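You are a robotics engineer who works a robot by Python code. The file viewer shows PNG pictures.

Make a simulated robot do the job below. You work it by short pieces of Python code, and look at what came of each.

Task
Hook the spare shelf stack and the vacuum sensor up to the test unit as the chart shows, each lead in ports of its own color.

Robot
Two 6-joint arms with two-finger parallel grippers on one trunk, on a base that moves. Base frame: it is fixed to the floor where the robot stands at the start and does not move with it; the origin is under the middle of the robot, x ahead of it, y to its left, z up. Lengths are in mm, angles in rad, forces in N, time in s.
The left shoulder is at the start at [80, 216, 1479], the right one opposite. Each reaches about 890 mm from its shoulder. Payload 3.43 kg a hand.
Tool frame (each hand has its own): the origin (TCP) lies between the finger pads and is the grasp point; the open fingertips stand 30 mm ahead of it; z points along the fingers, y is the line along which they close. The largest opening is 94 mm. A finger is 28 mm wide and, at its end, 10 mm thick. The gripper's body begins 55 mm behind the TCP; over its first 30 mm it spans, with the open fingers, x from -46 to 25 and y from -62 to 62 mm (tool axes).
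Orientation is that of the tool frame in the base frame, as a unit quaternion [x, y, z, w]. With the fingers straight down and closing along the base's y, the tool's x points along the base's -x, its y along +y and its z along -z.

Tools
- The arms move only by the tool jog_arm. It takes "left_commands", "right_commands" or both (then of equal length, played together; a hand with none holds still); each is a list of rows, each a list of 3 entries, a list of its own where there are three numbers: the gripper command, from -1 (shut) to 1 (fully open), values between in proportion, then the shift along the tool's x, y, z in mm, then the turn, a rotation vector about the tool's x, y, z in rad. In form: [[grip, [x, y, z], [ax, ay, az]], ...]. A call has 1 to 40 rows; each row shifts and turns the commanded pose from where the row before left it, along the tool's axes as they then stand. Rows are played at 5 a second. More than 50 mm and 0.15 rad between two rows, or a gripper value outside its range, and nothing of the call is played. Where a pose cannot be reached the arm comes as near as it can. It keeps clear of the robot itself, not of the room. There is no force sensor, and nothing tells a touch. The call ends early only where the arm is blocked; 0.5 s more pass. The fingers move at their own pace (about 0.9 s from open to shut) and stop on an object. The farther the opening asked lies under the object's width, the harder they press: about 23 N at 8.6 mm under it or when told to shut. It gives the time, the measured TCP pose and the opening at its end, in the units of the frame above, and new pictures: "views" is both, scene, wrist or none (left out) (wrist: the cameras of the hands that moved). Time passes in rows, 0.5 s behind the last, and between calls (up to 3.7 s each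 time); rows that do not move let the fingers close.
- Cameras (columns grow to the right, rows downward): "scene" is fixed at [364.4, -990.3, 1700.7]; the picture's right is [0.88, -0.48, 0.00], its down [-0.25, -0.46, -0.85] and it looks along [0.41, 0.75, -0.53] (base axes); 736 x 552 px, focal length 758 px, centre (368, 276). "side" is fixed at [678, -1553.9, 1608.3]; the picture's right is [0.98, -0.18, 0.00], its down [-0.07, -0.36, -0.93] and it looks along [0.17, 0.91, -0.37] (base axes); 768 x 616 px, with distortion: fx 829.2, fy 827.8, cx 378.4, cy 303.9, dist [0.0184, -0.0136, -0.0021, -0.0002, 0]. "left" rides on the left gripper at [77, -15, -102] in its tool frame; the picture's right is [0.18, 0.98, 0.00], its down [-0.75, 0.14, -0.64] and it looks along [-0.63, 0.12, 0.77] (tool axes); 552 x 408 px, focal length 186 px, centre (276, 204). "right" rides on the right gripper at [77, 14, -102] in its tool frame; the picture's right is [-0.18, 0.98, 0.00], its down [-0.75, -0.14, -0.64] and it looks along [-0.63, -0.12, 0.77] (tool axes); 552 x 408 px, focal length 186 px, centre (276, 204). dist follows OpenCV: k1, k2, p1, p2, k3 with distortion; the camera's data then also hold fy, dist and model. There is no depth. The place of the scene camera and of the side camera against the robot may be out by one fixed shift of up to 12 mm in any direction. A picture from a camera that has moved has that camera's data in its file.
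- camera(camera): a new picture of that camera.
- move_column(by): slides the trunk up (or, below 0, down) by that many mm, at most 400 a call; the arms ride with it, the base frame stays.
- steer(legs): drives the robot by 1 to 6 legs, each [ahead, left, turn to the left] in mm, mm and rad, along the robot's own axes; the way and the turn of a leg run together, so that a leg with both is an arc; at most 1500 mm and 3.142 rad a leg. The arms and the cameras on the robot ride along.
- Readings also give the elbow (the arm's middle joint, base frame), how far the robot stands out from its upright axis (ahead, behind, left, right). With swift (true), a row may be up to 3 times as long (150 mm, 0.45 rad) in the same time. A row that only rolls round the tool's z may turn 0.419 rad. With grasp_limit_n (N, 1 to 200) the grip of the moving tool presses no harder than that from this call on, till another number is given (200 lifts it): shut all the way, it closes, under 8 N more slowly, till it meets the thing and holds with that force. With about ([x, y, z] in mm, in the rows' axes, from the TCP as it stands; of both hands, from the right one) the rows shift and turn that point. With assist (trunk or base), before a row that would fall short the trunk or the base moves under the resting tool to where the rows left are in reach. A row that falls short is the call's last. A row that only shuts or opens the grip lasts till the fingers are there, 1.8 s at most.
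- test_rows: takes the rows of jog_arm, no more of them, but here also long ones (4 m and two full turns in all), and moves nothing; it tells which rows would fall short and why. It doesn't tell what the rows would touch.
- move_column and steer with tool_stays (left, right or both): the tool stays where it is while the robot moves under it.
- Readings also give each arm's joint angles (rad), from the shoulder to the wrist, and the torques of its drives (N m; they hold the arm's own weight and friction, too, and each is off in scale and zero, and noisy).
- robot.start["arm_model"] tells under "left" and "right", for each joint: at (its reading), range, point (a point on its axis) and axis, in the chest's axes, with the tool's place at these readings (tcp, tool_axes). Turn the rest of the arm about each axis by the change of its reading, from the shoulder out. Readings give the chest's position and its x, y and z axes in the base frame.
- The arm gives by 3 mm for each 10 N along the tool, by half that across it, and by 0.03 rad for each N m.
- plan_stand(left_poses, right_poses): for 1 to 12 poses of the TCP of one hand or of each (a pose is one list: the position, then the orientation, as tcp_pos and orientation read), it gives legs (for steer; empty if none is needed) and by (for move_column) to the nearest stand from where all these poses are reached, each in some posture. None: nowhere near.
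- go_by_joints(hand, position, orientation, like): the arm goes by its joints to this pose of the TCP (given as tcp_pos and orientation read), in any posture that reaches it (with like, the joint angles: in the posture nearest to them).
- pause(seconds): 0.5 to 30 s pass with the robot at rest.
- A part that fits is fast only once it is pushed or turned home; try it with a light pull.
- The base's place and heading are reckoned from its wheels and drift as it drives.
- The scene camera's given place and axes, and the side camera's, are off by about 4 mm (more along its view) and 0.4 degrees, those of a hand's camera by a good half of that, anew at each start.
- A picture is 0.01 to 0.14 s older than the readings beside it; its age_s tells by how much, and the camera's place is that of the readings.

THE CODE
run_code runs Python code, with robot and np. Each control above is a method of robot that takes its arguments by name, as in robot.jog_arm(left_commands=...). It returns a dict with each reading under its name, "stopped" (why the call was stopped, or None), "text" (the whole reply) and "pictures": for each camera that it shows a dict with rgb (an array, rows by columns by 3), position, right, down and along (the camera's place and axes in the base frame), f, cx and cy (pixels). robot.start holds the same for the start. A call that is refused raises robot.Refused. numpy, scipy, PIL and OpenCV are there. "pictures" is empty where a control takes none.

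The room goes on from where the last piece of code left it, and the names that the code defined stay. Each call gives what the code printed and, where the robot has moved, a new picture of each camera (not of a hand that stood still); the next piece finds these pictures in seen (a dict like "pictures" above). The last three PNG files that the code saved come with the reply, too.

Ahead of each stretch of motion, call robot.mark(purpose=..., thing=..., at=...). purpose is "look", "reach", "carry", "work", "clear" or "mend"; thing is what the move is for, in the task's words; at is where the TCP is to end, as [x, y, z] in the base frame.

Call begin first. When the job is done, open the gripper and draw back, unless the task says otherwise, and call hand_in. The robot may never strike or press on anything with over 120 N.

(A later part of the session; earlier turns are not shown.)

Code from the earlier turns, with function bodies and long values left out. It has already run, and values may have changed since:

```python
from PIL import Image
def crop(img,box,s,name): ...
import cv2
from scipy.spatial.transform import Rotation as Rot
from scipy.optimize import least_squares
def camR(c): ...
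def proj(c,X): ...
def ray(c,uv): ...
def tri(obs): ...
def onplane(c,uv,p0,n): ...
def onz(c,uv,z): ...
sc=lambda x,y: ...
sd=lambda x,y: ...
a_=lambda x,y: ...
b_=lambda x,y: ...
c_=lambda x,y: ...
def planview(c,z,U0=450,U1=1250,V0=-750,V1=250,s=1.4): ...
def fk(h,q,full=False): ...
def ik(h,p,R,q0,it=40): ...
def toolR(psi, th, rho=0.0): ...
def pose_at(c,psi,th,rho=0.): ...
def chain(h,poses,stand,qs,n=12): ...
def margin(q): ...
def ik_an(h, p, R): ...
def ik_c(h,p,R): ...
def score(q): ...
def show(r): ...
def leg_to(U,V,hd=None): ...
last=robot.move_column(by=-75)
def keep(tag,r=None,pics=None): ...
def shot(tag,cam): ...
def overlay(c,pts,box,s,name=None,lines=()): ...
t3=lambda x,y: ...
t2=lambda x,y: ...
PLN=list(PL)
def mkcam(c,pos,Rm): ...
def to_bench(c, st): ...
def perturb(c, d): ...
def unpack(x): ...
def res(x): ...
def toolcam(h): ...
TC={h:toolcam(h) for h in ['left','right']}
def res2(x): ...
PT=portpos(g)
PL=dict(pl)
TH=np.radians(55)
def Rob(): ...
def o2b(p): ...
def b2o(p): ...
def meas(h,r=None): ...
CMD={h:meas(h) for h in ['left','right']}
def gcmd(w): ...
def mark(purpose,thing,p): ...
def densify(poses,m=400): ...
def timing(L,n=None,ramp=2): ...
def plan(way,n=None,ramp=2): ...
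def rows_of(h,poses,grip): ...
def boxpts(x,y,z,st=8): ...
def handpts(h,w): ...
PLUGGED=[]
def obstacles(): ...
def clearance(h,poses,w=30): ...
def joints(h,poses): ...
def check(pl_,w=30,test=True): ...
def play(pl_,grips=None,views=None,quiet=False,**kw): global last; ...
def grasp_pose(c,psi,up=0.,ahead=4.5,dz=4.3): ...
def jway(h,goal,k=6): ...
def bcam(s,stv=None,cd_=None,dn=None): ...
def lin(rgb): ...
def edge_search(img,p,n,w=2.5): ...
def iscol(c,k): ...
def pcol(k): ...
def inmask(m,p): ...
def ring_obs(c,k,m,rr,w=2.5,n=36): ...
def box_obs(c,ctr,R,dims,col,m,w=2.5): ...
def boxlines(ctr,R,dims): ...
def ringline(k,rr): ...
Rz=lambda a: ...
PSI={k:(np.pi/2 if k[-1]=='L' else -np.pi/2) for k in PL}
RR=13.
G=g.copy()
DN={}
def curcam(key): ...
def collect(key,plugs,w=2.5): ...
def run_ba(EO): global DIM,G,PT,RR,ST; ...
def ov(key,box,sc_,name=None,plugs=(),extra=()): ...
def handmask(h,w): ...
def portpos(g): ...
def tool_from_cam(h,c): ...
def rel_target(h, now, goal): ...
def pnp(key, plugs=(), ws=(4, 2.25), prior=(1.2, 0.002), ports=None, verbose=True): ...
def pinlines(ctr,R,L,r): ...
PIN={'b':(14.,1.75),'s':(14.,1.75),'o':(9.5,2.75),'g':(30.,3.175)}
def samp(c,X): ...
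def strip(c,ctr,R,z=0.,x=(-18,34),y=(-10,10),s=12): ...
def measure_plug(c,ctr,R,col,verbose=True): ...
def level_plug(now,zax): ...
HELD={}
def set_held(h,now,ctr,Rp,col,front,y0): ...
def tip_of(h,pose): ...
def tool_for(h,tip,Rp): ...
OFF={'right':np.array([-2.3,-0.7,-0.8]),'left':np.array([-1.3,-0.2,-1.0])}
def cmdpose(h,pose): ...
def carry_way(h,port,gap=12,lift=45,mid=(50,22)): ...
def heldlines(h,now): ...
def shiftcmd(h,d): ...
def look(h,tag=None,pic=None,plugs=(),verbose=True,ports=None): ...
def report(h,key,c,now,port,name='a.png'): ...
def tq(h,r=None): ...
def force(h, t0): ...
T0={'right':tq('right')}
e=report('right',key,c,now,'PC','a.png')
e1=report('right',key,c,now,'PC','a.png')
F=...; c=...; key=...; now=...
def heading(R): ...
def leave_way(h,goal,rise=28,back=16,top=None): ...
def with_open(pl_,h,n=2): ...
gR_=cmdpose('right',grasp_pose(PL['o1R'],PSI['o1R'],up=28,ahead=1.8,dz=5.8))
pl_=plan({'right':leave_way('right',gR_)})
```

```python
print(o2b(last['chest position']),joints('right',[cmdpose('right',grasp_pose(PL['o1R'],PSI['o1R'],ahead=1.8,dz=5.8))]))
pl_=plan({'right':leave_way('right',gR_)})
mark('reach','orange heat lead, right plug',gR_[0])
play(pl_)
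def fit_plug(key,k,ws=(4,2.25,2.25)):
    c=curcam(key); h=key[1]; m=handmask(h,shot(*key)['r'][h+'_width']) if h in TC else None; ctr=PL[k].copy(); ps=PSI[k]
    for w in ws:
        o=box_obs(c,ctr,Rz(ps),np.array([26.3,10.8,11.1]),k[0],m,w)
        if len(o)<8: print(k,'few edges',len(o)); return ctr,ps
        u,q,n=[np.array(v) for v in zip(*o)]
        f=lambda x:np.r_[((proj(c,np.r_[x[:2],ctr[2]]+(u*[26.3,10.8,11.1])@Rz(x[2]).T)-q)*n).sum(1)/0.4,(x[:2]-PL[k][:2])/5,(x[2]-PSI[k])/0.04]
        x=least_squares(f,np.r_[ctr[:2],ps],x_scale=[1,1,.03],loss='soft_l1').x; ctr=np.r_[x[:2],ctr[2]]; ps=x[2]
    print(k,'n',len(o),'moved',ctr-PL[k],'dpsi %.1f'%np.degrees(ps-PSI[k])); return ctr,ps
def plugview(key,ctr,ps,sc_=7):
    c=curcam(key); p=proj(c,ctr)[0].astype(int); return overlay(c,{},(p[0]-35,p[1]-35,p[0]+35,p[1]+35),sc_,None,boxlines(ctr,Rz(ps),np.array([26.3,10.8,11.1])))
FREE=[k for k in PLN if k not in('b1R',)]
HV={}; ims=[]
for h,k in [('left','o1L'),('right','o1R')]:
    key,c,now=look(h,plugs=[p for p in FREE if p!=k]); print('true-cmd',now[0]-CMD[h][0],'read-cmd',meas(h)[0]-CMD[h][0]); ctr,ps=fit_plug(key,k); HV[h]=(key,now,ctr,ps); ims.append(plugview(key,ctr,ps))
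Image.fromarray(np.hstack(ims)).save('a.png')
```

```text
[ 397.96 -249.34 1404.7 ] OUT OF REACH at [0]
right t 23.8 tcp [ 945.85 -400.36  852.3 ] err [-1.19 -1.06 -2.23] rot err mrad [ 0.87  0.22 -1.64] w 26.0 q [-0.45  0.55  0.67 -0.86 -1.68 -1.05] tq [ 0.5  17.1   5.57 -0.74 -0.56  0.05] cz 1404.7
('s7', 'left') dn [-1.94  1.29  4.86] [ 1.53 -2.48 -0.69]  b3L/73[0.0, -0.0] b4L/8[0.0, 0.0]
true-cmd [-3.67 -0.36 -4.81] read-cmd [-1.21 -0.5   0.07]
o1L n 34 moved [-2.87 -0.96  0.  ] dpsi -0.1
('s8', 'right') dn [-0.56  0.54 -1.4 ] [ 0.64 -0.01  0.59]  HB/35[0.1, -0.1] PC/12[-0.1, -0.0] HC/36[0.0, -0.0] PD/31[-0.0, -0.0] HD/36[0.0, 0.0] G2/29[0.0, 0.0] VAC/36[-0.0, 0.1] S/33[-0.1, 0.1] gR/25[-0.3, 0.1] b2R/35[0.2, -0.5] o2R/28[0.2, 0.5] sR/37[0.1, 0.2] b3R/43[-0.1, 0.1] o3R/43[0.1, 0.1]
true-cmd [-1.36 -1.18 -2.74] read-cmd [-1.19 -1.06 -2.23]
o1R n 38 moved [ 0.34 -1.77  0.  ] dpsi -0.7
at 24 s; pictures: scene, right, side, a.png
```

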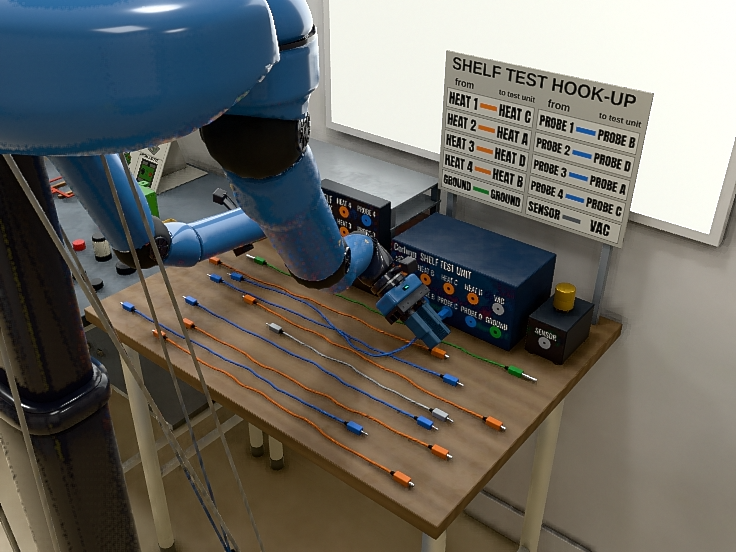

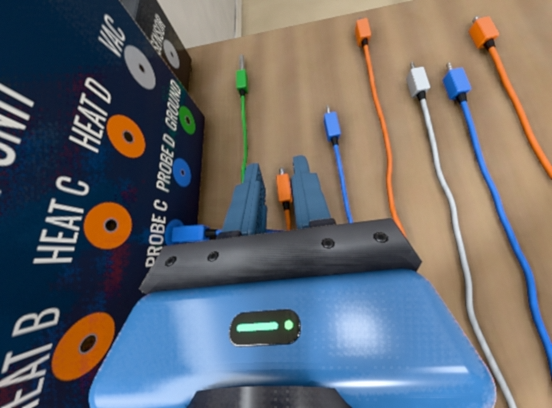

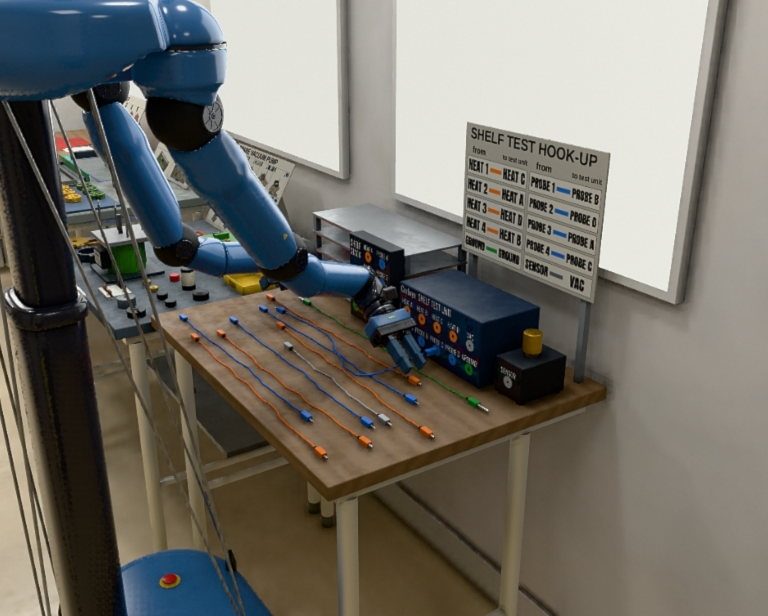

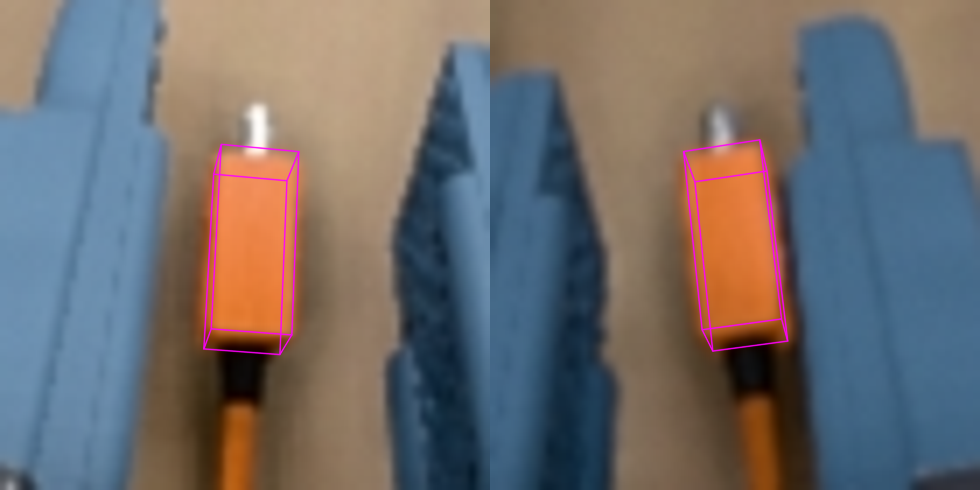

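```python
def column(by):
    global last
    z0=last['chest position'][2]; last=robot.move_column(by=float(by))
    for h in CMD: CMD[h]=(CMD[h][0]+[0,0,by],CMD[h][1])
    print('column',round(last['chest position'][2]-z0,1),last['stopped'],{h:(meas(h)[0]-CMD[h][0]).round(1).tolist() for h in CMD})
# left: trust the readings rather than one plug's size
key=HV['left'][0]; DN[key]=np.zeros(6); c=curcam(key); nowL=tool_from_cam('left',c); print('left cam-cmd',nowL[0]-CMD['left'][0])
dz=(CMD['left'][0][2]-0.9)-nowL[0][2]; DN[key]=np.r_[camR(c)@[0,0,dz],0,0,0]; nowL=tool_from_cam('left',curcam(key)); ctr,ps=fit_plug(key,'o1L'); HV['left']=(key,nowL,ctr,ps)
TG={}
for h in HV:
    key,now,ctr,ps=HV[h]; TG[h]=rel_target(h,now,grasp_pose(ctr,ps,ahead=2.0,dz=5.6)); print(h,TG[h][0]-CMD[h][0])
mark('reach','orange heat lead, both plugs',TG['right'][0])
column(-18)
pl_=plan({h:[TG[h]] for h in TG},n=3); check(pl_,24,False)
for h in pl_: pl_[h]+=[pl_[h][-1]]*2
gs=[gcmd(24),gcmd(23),gcmd(22),gcmd(22),-1]
r=play(pl_,{'left':gs,'right':gs})
```

```text
left cam-cmd [-2.15 -0.35  0.44]
o1L n 28 moved [-0.81  0.7   0.  ] dpsi 0.4
left [  3.04   0.48 -34.3 ]
right [ -0.31  -1.47 -26.26]
column -18.6 None {'left': [-1.5, 0.6, 0.4], 'right': [-2.2, -0.6, -1.8]}
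left 3 rows j4 min 1.03 j6 -1.46..-1.45 j7 end -1.36 {('fing', 'table'): (1.0, 2)}
right 3 rows j4 min 0.57 j6 -1.67..-1.65 j7 end -1.00 {('fing', 'table'): (2.8, 2), ('fing', 'PC'): (23.4, 0)}
left t 26.6 tcp [903.19 156.84 828.5 ] err [-5.03 -0.24  2.07] rot err mrad [4.19 4.44 1.28] w 11.1 q [ 0.02  0.31  1.03 -0.97 -1.47 -1.36] tq [-1.29 11.46  4.72 -0.34  0.35  0.12] cz 1386.6
right t 26.6 tcp [ 945.67 -399.75  827.9 ] err [-1.06  1.03 -0.37] rot err mrad [-3.98  0.65 -4.64] w 11.0 q [-0.45  0.6   0.55 -0.85 -1.64 -0.99] tq [ 0.76 14.91  4.31  0.34  0.34  0.03] cz 1386.6
at 27 s; pictures: scene, right, left, side
```

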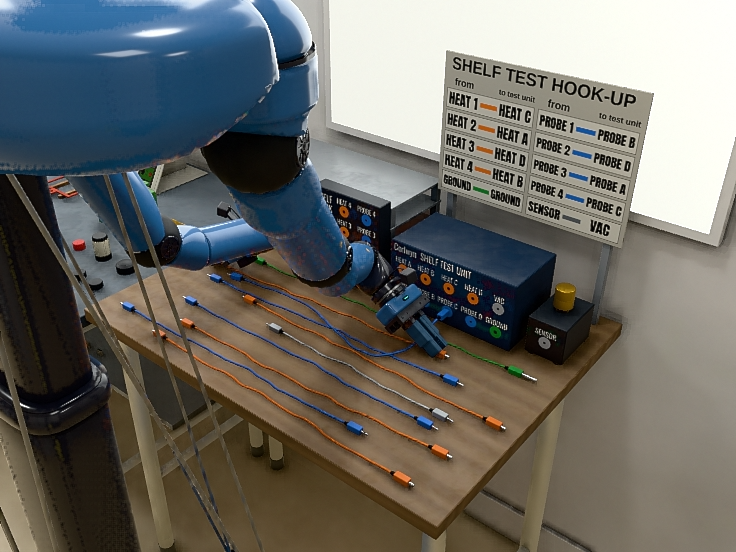

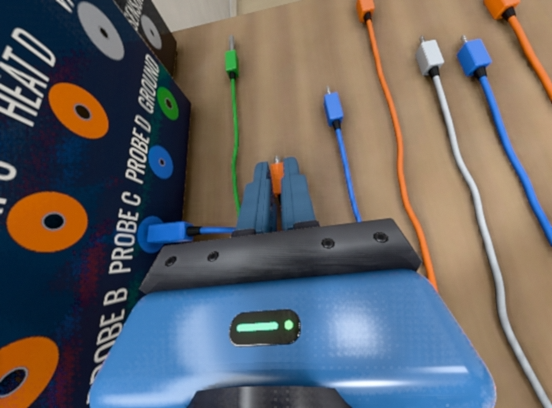

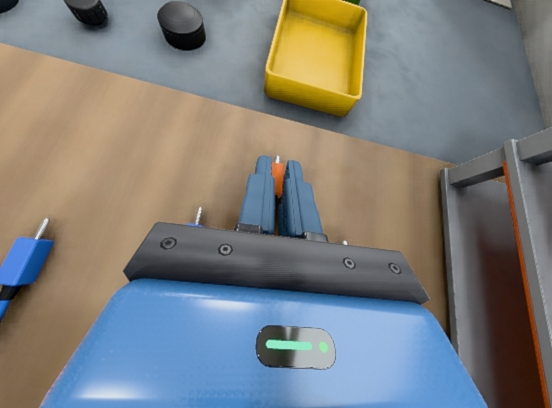

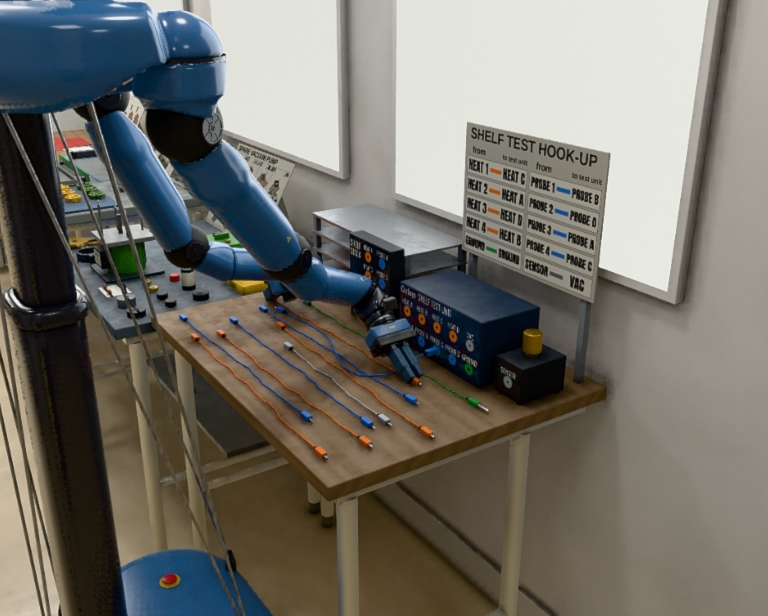

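```python
FREE=[k for k in FREE if k not in('o1L','o1R')]
def held_measure(h,c,now,col,drop=24.9):
    ctr,Rp=level_plug(now,now[0][2]-drop); o,ed=measure_plug(c,ctr,Rp,col); return ctr,Rp,o,ed
ims=[];HM={}
for h in ['left','right']:
    key,c,now=look(h,pic=seen[h],plugs=['gR','b2R','sR','b3R'] if h=='right' else []); print('true z',now[0][2].round(2),'true-cmd',now[0]-CMD[h][0],'tilt',np.degrees(np.arccos(-now[1][2,2])).round(2))
    ctr,Rp,o,ed=held_measure(h,c,now,'o'); HM[h]=(now,ctr,Rp,o,ed); ims.append(strip(c,ctr,Rp,y=(-12,12)))
def stripgrid(ims,name='a.png'):
    im=np.hstack(ims).copy(); w=ims[0].shape[1]
    for x in range(-15,35,5): cv2.putText(im,str(x),(0,(34-x)*12+4),0,0.4,(255,255,255),1); im[(34-x)*12,::6]=255
    im[::6,w//2::w]=255; Image.fromarray(im).save(name)
stripgrid(ims)
```

```text
no features
true z 829.2 true-cmd [-3.38 -1.59  2.76] tilt 55.28
pin y [-0.5 -0.6 -0.5 -0.5 -0.5 -0.2] mean -0.47 front 12.10 rear -13.90
('s10', 'right') dn [-1.56  0.59 -0.37] [2.29 0.13 1.52]  HB/17[-0.1, -0.0] PC/23[-0.1, -0.0] HC/36[0.0, -0.0] PD/32[-0.1, 0.0] HD/36[0.0, 0.0] G2/31[0.0, 0.0] VAC/33[0.0, 0.1] S/35[0.0, 0.1] gR/23[-0.1, 0.7] b2R/41[0.1, -0.1] sR/42[0.1, 0.0] b3R/51[-0.0, 0.2]
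true z 827.81 true-cmd [-1.41  0.11 -0.46] tilt 55.21
pin y [-4.4  1.   0.8  0.8  0.8  0.6] mean -0.04 front 13.40 rear -13.60
at 27 s; pictures: a.png
```

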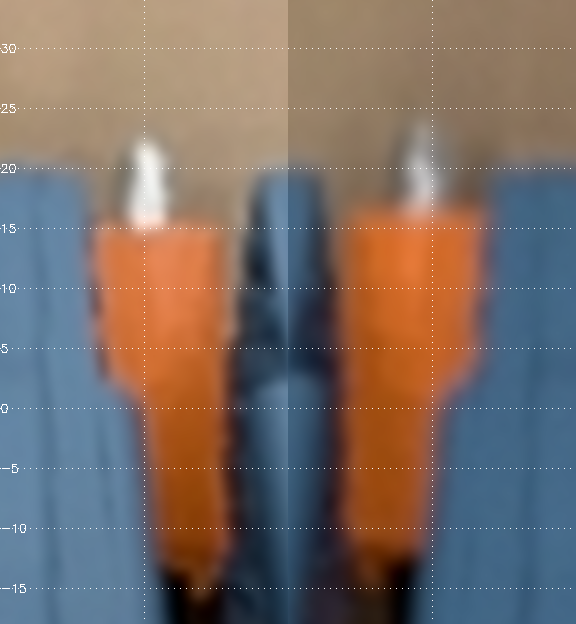

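```python
Y0={'left':-0.4,'right':0.3}
for h in HM:
    now,ctr,Rp,o,ed=HM[h]; set_held(h,now,ctr,Rp,'o',ed['front'],Y0[h])
    HELD[h]['R']=toolR(0,TH).T@Rot.from_euler('y',np.arccos(-now[1][2,2])-TH).as_matrix(); print(h,HELD[h]['tip'],HELD[h]['R'][0]*100,(now[1].T@Rp)[0]*100)
    HELD[h]['R']=now[1].T@Rp
OFF['right']=np.array([-1.6,-2.6,-2.1]); OFF['left']=np.array([-1.5,0,-1.0])
pl_=plan({'left':carry_way('left','H1',gap=8,lift=55,mid=(32,20)),'right':carry_way('right','HC',gap=8,lift=65,mid=(32,0))}); check(pl_,11,False)
mark('carry','orange heat lead to HEAT 1 and HEAT C',pl_['right'][-1][0])
play(pl_)
E={}
for h,p in [('left','H1'),('right','HC')]:
    key,c,now=look(h); E[h]=report(h,key,c,now,p,h[0]+'.png'); T0[h]=tq(h)
```

```text
left [ 5.03  0.4  50.97] [56.96  0.   82.19] [56.96  0.   82.19]
right [ 5.82 -0.3  52.01] [57.06  0.   82.12] [57.06  0.   82.12]
left 15 rows j4 min 1.13 j6 -1.48..-0.62 j7 end -2.70 {('fing', 'table'): (18.8, 0), ('fing', 'stack'): (19.0, 14)}
right 15 rows j4 min 0.73 j6 -1.76..-0.79 j7 end -2.79 {('fing', 'table'): (19.4, 0), ('fing', 'unit'): (20.2, 14)}
left t 30.1 tcp [ 974.28 -116.75  858.2 ] err [-0.9   0.25 -0.08] rot err mrad [-2.15  3.24  0.44] w 11.1 q [-0.27 -0.03  1.56 -0.35 -0.62 -2.7 ] tq [-1.71  8.06  7.5  -0.46  1.01  0.15] cz 1386.6
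right t 30.1 tcp [ 982.45 -379.42  914.  ] err [-0.72 -1.05 -1.67] rot err mrad [ 1.59  2.21 -2.47] w 10.9 q [-0.23 -0.04  1.76 -0.29 -0.79 -2.79] tq [ 0.68  9.65  8.05 -0.12  1.04  0.06] cz 1386.6
('s11', 'left') dn [ 0.4  -0.99 -0.48] [-2.6  -0.03  0.73]  H1/26[-0.1, -0.1] P1/30[0.0, 0.0] H2/36[-0.2, -0.1] P2/35[0.1, -0.0] H3/21[-0.1, -0.2] P3/36[0.2, 0.0] G1/26[1.7, 0.2] PA/30[-0.1, -0.0] HA/36[-0.1, -0.0] PB/31[-0.0, -0.0] HB/10[0.1, -0.0]
true-cmd [-0.41 -0.83 -0.48] tip-port [-7.04 -0.99  0.29] rot [-1.17  5.12 -2.95]
('s12', 'right') dn [ 1.37  0.31 -0.07] [ 3.31 -1.94  0.41]  P3/29[-0.0, -0.0] HA/31[-0.1, -0.1] PB/13[0.3, -0.1] HB/31[0.0, -0.0] HC/30[0.0, -0.0] PD/26[-0.1, 0.0] HD/31[-0.0, 0.0] G2/26[-0.1, 0.0] VAC/32[-0.0, 0.0] S/30[0.1, -0.2]
true-cmd [-1.73 -3.14 -2.47] tip-port [-8.14 -0.49 -0.39] rot [ 4.83  0.34 -1.44]
at 30 s; pictures: scene, right, left, side, l.png, r.png
```

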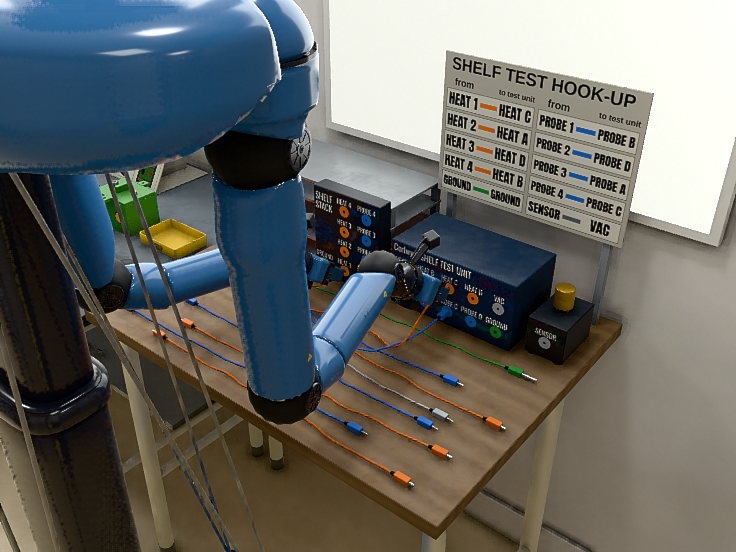

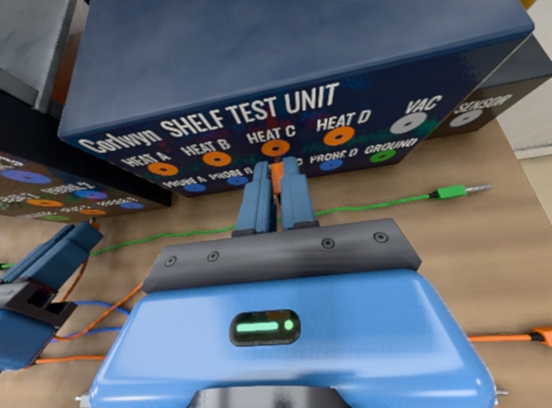

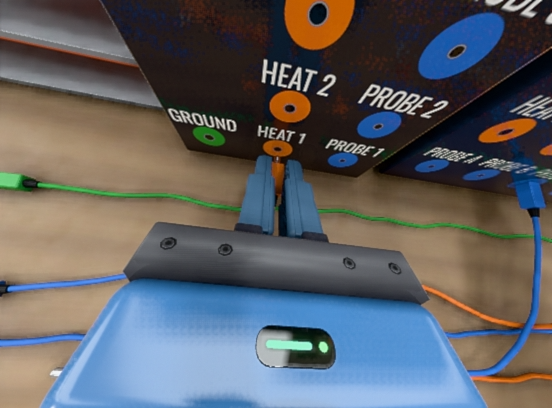

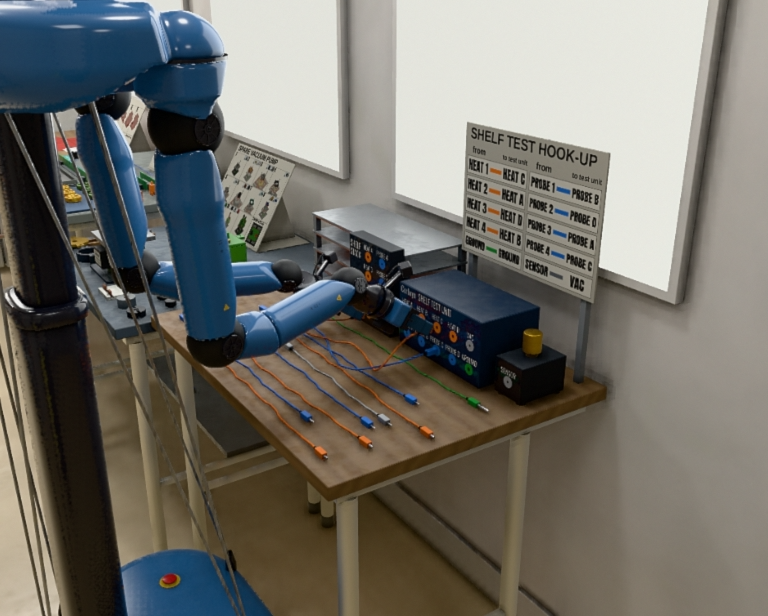

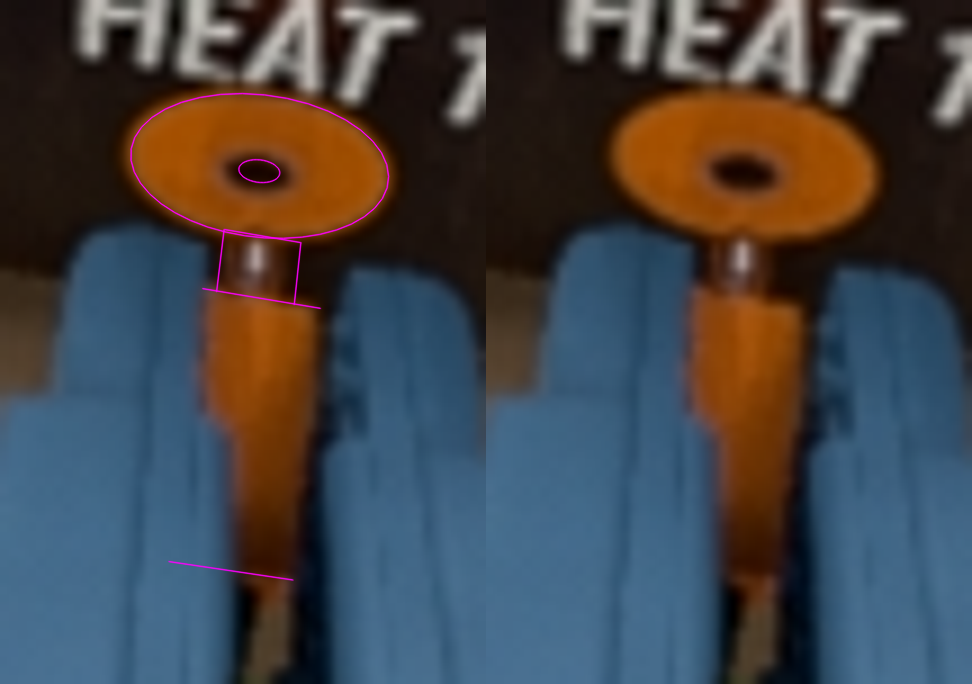

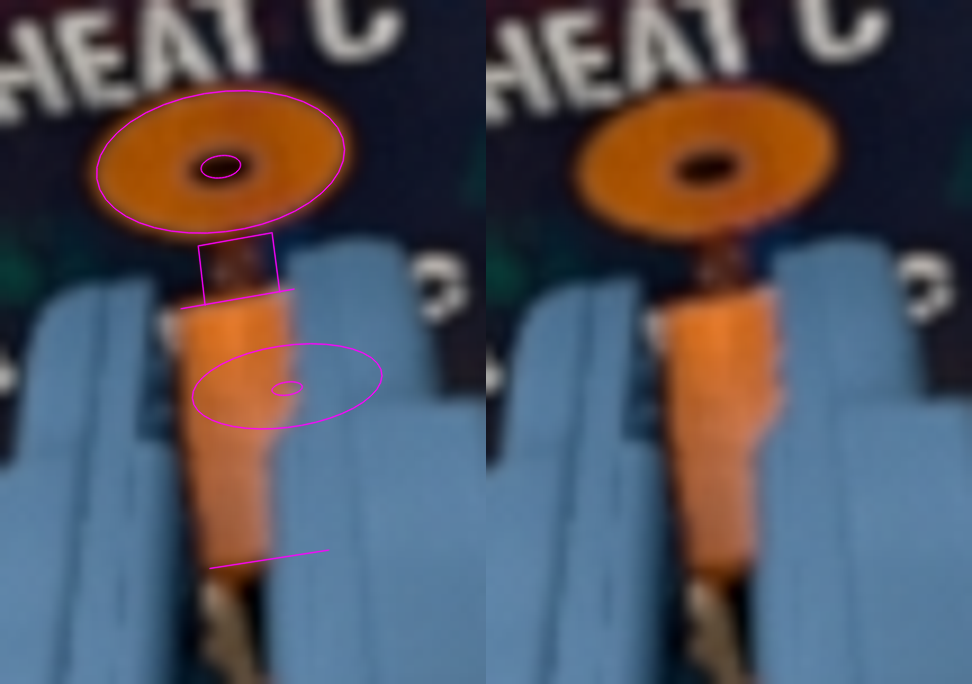

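```python
portpos0=portpos
def portpos2(g):
    o=portpos0(g[:13]); o['G1']=o['G1']+[0,g[13],0]
    for k in o:
        if k in('G1','H1','H2','H3','H4','P1','P2','P3','P4'): o[k]=o[k]+[-g[14]*(o[k][1]-g[1]),0,0]
    return o
G2_=np.r_[G,0,0]
RING_SHOTS=[('start','scene'),('stand1','left'),('stand1','right'),('hover1','right'),('g_b1R','right'),('pre_PC','right'),('s1','right'),('s8','right'),('s10','right'),('s11','left'),('s12','right')]
SKIP={('s8','right'):['PC'],('s10','right'):['PC'],('s12','right'):['PC','PB'],('s11','left'):['PC']}
def ring_ba(keys):
    global G2_,PT,RR
    EO={k:[o for o in collect(k,[],2.5) if o[0] not in SKIP.get(k,[])] for k in keys}; keys=[k for k in keys if EO[k]]
    C0={k:bcam(shot(*k)) for k in keys}; x0=np.r_[G2_,RR,np.concatenate([DN.get(k,np.zeros(6)) for k in keys])]
    def f(x):
        pt=portpos2(x[:15]); r=[(x[5:8]-x0[5:8])/0.05,[x[14]/0.01]]
        for j,key in enumerate(keys):
            d=x[16+6*j:22+6*j]; c=perturb(C0[key],d)
            X=np.vstack([pt[k]+x[15]*u for k,u,q,n in EO[key]]);q=np.vstack([o[2] for o in EO[key]]);n=np.vstack([o[3] for o in EO[key]])
            r.append(((proj(c,X)-q)*n).sum(1)/0.3); r.append(d/[1,1,1,.002,.002,.002])
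        return np.concatenate(r)
    s=least_squares(f,x0,x_scale='jac',loss='soft_l1',max_nfev=15); G2_=s.x[:15]; RR=s.x[15]; PT=portpos2(G2_)
    for j,key in enumerate(keys): DN[key]=s.x[16+6*j:22+6*j]
    print('rms',np.sqrt(np.mean(s.fun**2)).round(2),G2_[:14],'yaw',G2_[14].round(4),'RR',RR.round(2))
ring_ba(RING_SHOTS); ring_ba(RING_SHOTS)
for key,p in [(('s11','left'),'H1'),(('s12','right'),'HC')]:
    h=key[1]; pnp(key); now=tool_from_cam(h,curcam(key)); tip,Rt=tip_of(h,now); E[h]=tip-PT[p]; print(h,'true-cmd',now[0]-CMD[h][0],'tip-port',E[h],Rot.from_matrix(Rt).as_rotvec()*1000)
for key in [('g_b1R','right'),('s10','right')]: print(tool_from_cam('right',curcam(key))[0])
```

```text
rms 0.43 [1026.38 -117.36  832.5    60.24   48.15 1035.61 -268.34  834.45   56.18   54.18 1062.11 -584.17  836.39   -1.72] yaw -0.0001 RR 12.65
rms 0.42 [1026.37 -117.37  832.51   60.24   48.15 1035.61 -268.34  834.45   56.18   54.17 1062.13 -584.2   836.37   -2.  ] yaw 0.0001 RR 12.66
('s11', 'left') dn [ 0.4  -0.87 -0.37] [-1.82  0.51  0.85]  H1/26[0.0, -0.0] P1/30[-0.1, 0.0] H2/35[-0.0, 0.0] P2/34[-0.0, 0.0] H3/21[0.0, -0.1] P3/36[0.0, 0.0] G1/30[0.0, -0.0] PA/29[-0.0, -0.1] HA/36[0.0, -0.0] PB/31[0.0, -0.0] HB/10[0.4, -0.1]
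left true-cmd [-0.39 -0.91 -0.58] tip-port [-6.93 -1.11  0.09] [-1.56  4.26 -3.08]
('s12', 'right') dn [ 1.28  0.41 -0.09] [ 3.69 -1.26  0.21]  P3/28[-0.1, -0.0] HA/31[-0.0, -0.0] PB/13[0.4, -0.0] HB/31[0.0, 0.0] HC/30[-0.0, -0.0] PD/26[-0.0, 0.0] HD/31[-0.0, 0.0] G2/26[-0.0, -0.0] VAC/32[-0.0, -0.0] S/28[0.1, -0.1]
right true-cmd [-1.79 -3.14 -2.47] tip-port [-8.18 -0.47 -0.33] [ 4.09  0.04 -1.47]
[ 937.99 -495.6   827.86]
[ 945.26 -400.74  827.81]
at 30 s; pictures: none, as the robot has not moved
```

```python
def front_slip(h,c,now):
    tip,Rt=tip_of(h,now); col=HELD[h]['col']; ctr=tip-Rt[:,0]*(PIN[col][0]+13)
    xs=-13-np.arange(-4,4.01,0.1); y=1.5 if h=='right' else -1.5
    pr=np.mean([samp(c,ctr+np.c_[xs,0*xs+y+d,0*xs+5.5]@Rt.T) for d in(-1,0,1)],0); v=pr.max(1)
    f=(v-v[-8:].mean())/(v[:8].mean()-v[-8:].mean()); i=np.where((f[:-1]>=.5)&(f[1:]<.5))[0]
    return xs[i[0]] if len(i) else np.nan
def state(h,port,save=None):
    key,c,now=look(h,verbose=False,ports=[k for k in PT if k not in PLUGGED and k!=port]); tip,Rt=tip_of(h,now); e=tip-PT[port]
    F=force(h,T0[h]) if h in T0 else np.zeros(3)
    print('  %s %s tip-port %s  true-cmd %s  F %s rear %.1f'%(h,port,e,now[0]-CMD[h][0],F.round(0),front_slip(h,c,now)))
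    p=proj(c,tip-Rt[:,0]*(PIN[HELD[h]['col']][0]+2))[0].astype(int); box=(p[0]-24,p[1]-30,p[0]+24,p[1]+34)
    return e,now[0]-CMD[h][0],np.hstack([ov(key,box,6,None,[],heldlines(h,now)),overlay(c,{},box,6)])
def moveby(D,n):
    return {h:[shiftcmd(h,np.array(d)*(i+1)/n) for i in range(n)] for h,d in D.items()}
def insert(jobs,E,thing,d1=None,over=7.5,pull=2.0,force_on=False):
    L={h:PIN[HELD[h]['col']][0] for h in jobs}; d1={h:(d1 or (3. if HELD[h]['col']=='o' else 4.)) for h in jobs}; ims=[]
    h0=list(jobs)[-1]; mark('work',thing,CMD[h0][0]+[L[h0]-E[h0][0],0,0])
    pl_={h:[shiftcmd(h,[(-E[h][0]-2)*0.6,-E[h][1],-E[h][2]]),shiftcmd(h,[-E[h][0]-0.5,-E[h][1],-E[h][2]]),shiftcmd(h,[-E[h][0]+d1[h]+0.5,-E[h][1],-E[h][2]])] for h in jobs}
    play(pl_,quiet=True); print('entered?'); S={h:state(h,p) for h,p in jobs.items()}; ims.append(np.hstack([S[h][2] for h in jobs]))
    ok=all(S[h][0][0]>d1[h]-1.3 for h in jobs)
    if ok:
        play(moveby({h:[L[h]+over-d1[h]-0.5,0,0] for h in jobs},int(np.ceil((max(L.values())+over-3)/4.5))),quiet=True); print('pressed'); S={h:state(h,p) for h,p in jobs.items()}; ims.append(np.hstack([S[h][2] for h in jobs]))
        ok=all(S[h][0][0]>L[h]-0.8 for h in jobs)
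    if ok:
        D={h:S[h][0][0] for h in jobs}
        play(moveby({h:[-(L[h]+over-D[h])-pull,0,0] for h in jobs},2),quiet=True); print('pulled'); S={h:state(h,p) for h,p in jobs.items()}; ims.append(np.hstack([S[h][2] for h in jobs]))
        ok=all(S[h][0][0]>D[h]-0.5 for h in jobs)
    Image.fromarray(np.vstack([ims[0],ims[-1]]) if len(jobs)>1 else np.hstack([ims[0],ims[-1]])).save('a.png'); print('OK' if ok else 'NOT OK'); return ok
ok=insert({'left':'H1','right':'HC'},E,'orange heat lead into HEAT 1 and HEAT C')
```

```text
entered?
  left H1 tip-port [ 1.42 -0.21  0.92]  true-cmd [-2.49 -1.05  0.29]  F [ 5.  1. -3.] rear -11.5
  right HC tip-port [ 1.27 -0.31 -0.09]  true-cmd [-3.96 -3.59 -2.45]  F [ 3. -1. -0.] rear -14.0
NOT OK
at 31 s; pictures: scene, right, left, side, a.png
```

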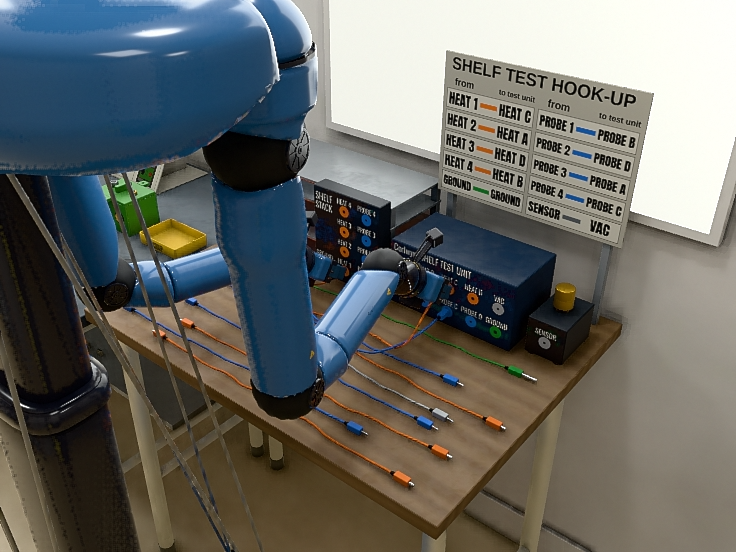

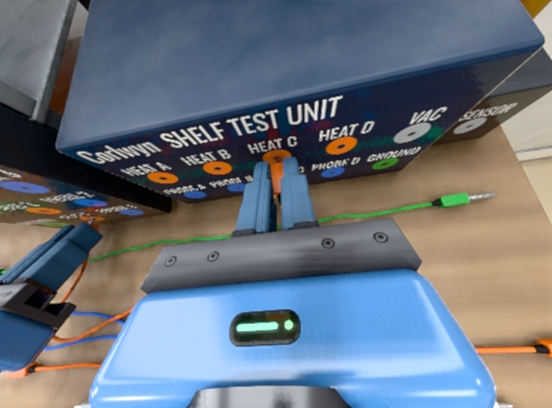

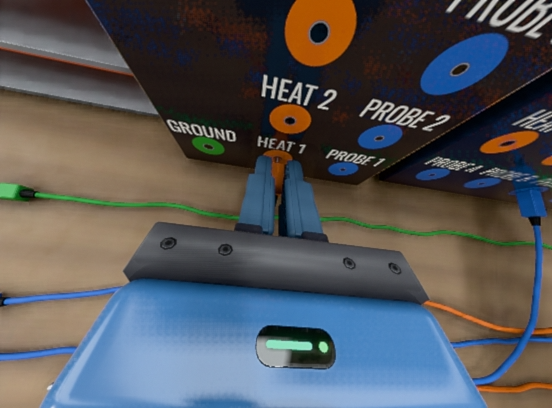

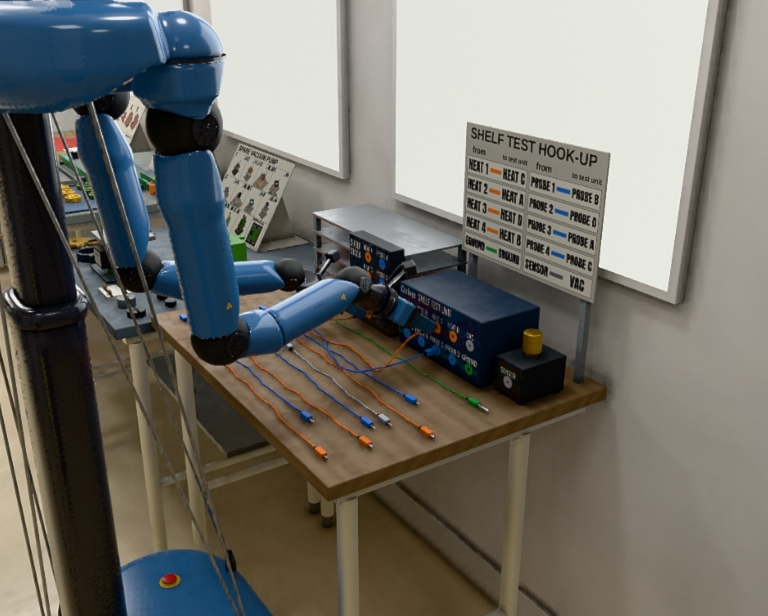

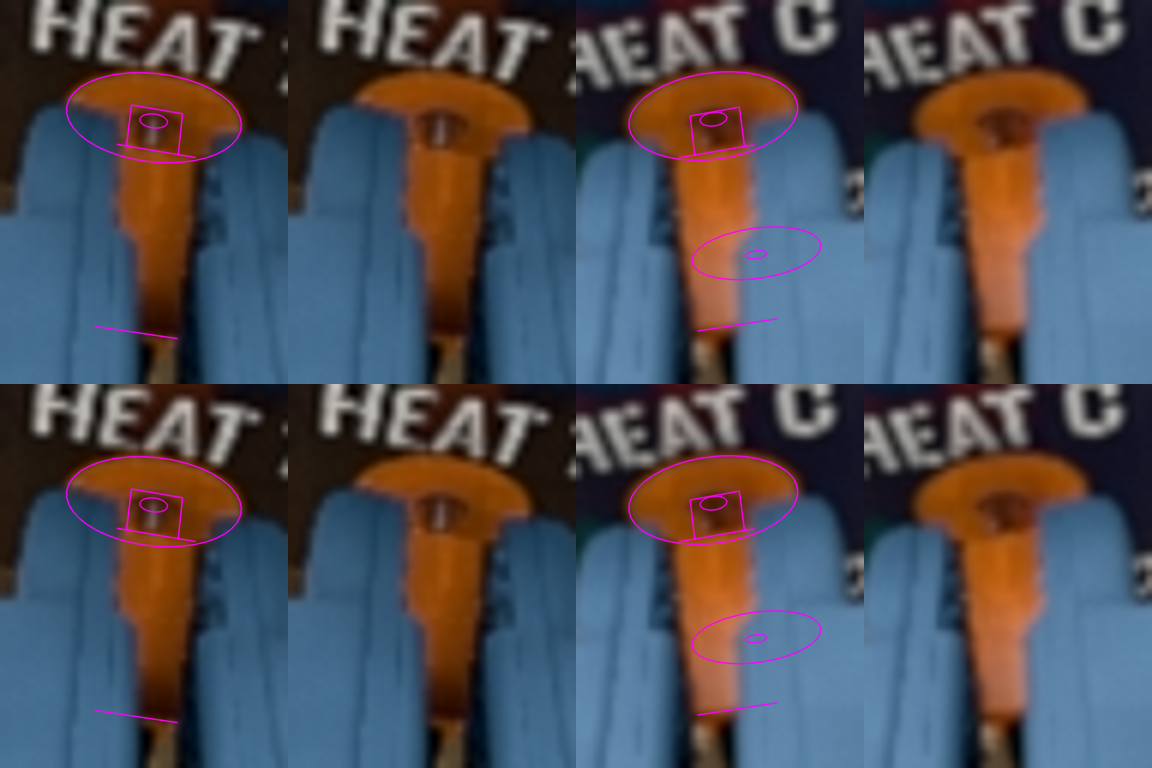

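```python
jobs={'left':'H1','right':'HC'}
play(moveby({'left':[5,0,0.4],'right':[5,0,0]},2),quiet=True); S={h:state(h,p) for h,p in jobs.items()}; ims=[np.hstack([S[h][2] for h in jobs])]
if all(S[h][0][0]>2.8 for h in jobs):
    play(moveby({h:[8.5,0,0] for h in jobs},2),quiet=True); S={h:state(h,p) for h,p in jobs.items()}; ims.append(np.hstack([S[h][2] for h in jobs]))
Image.fromarray(np.vstack(ims)).save('a.png')
```

```text
left H1 tip-port [ 3.55 -0.22  0.99]  true-cmd [-5.2  -1.06  0.26]  F [10.  1. -3.] rear -11.2
  right HC tip-port [ 3.68 -0.32 -0.13]  true-cmd [-6.43 -3.5  -2.28]  F [13. -0. -3.] rear -14.0
  left H1 tip-port [ 8.63 -0.19  0.88]  true-cmd [-8.53 -1.1   0.3 ]  F [15.  1. -3.] rear -12.0
  right HC tip-port [ 9.03 -0.32 -0.11]  true-cmd [-9.49 -3.44 -2.1 ]  F [19.  0. -3.] rear -14.3
at 32 s; pictures: scene, right, left, side, a.png
```

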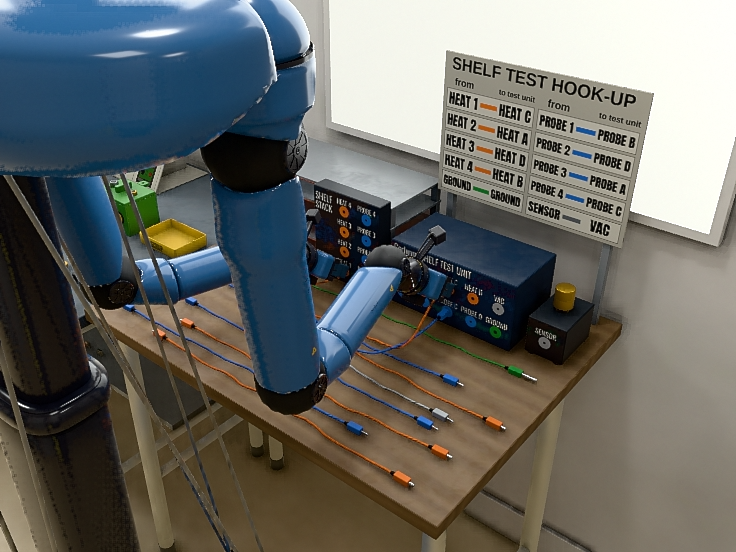

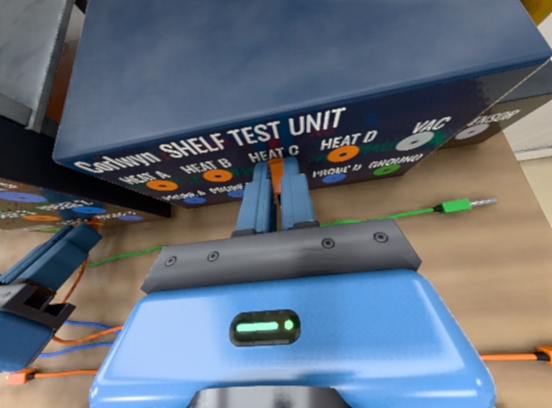

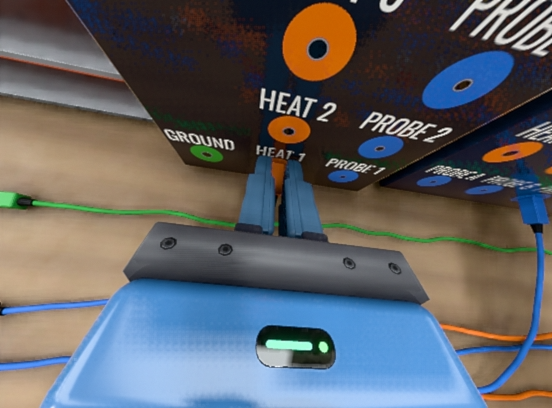

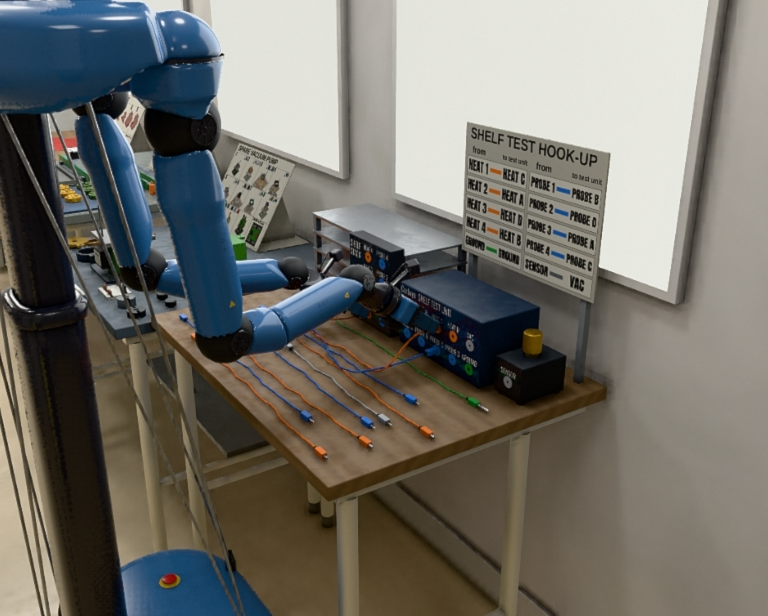

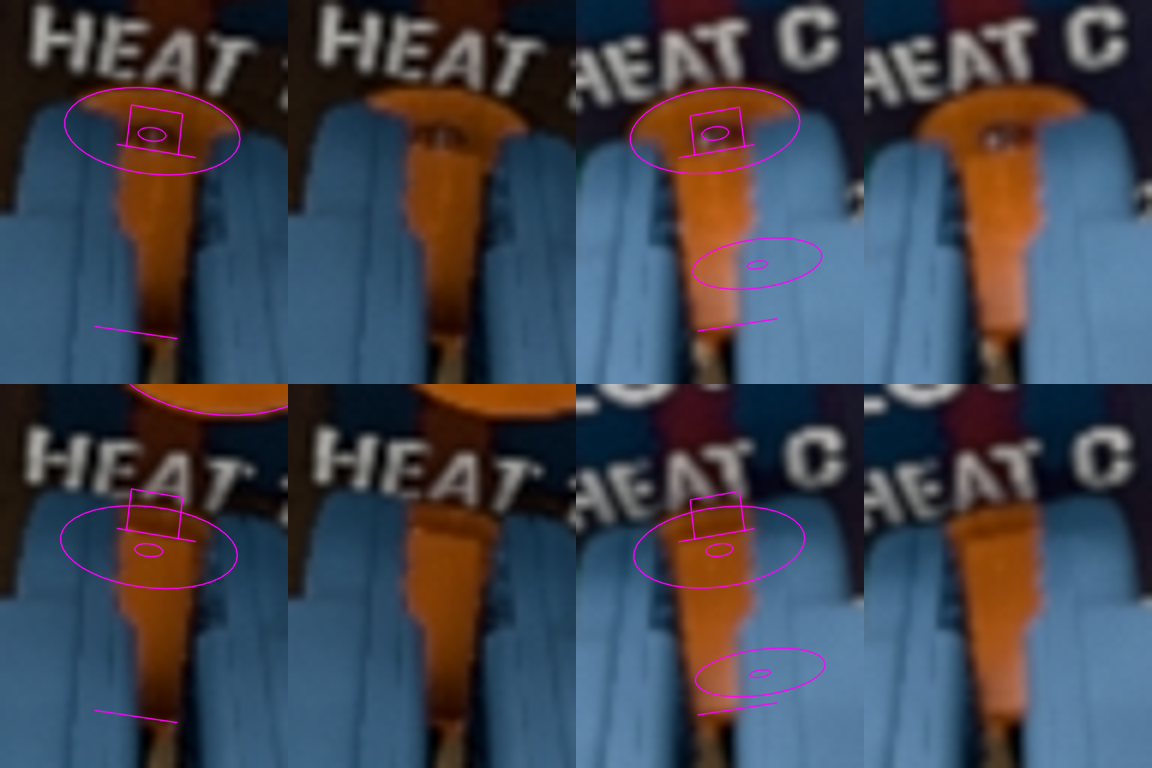

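```python
D0={h:S[h][0][0] for h in jobs}
play(moveby({h:[2,0,0] for h in jobs},1),quiet=True); S={h:state(h,p) for h,p in jobs.items()}; ims=[np.hstack([S[h][2] for h in jobs])]
if all(S[h][0][0]-D0[h]<0.9 for h in jobs):
    free={'left':-0.4,'right':-1.8}
    play(moveby({h:[S[h][1][0]-free[h]-2.0,0,0] for h in jobs},2),quiet=True); S={h:state(h,p) for h,p in jobs.items()}; ims.append(np.hstack([S[h][2] for h in jobs]))
Image.fromarray(np.vstack(ims)).save('a.png')
```

```text
left H1 tip-port [ 8.64 -0.17  0.88]  true-cmd [-10.5   -1.03   0.35]  F [16.  3. -1.] rear -12.0
  right HC tip-port [ 9.05 -0.32 -0.13]  true-cmd [-11.48  -3.51  -2.13]  F [23. -0. -5.] rear -14.2
  left H1 tip-port [ 8.62 -0.13  0.93]  true-cmd [ 1.35 -0.86 -0.01]  F [ 6.  2. -4.] rear -11.9
  right HC tip-port [ 8.97 -0.31 -0.03]  true-cmd [-0.14 -3.58 -2.5 ]  F [ 5. -2. -2.] rear -14.2
at 34 s; pictures: scene, side, a.png
```

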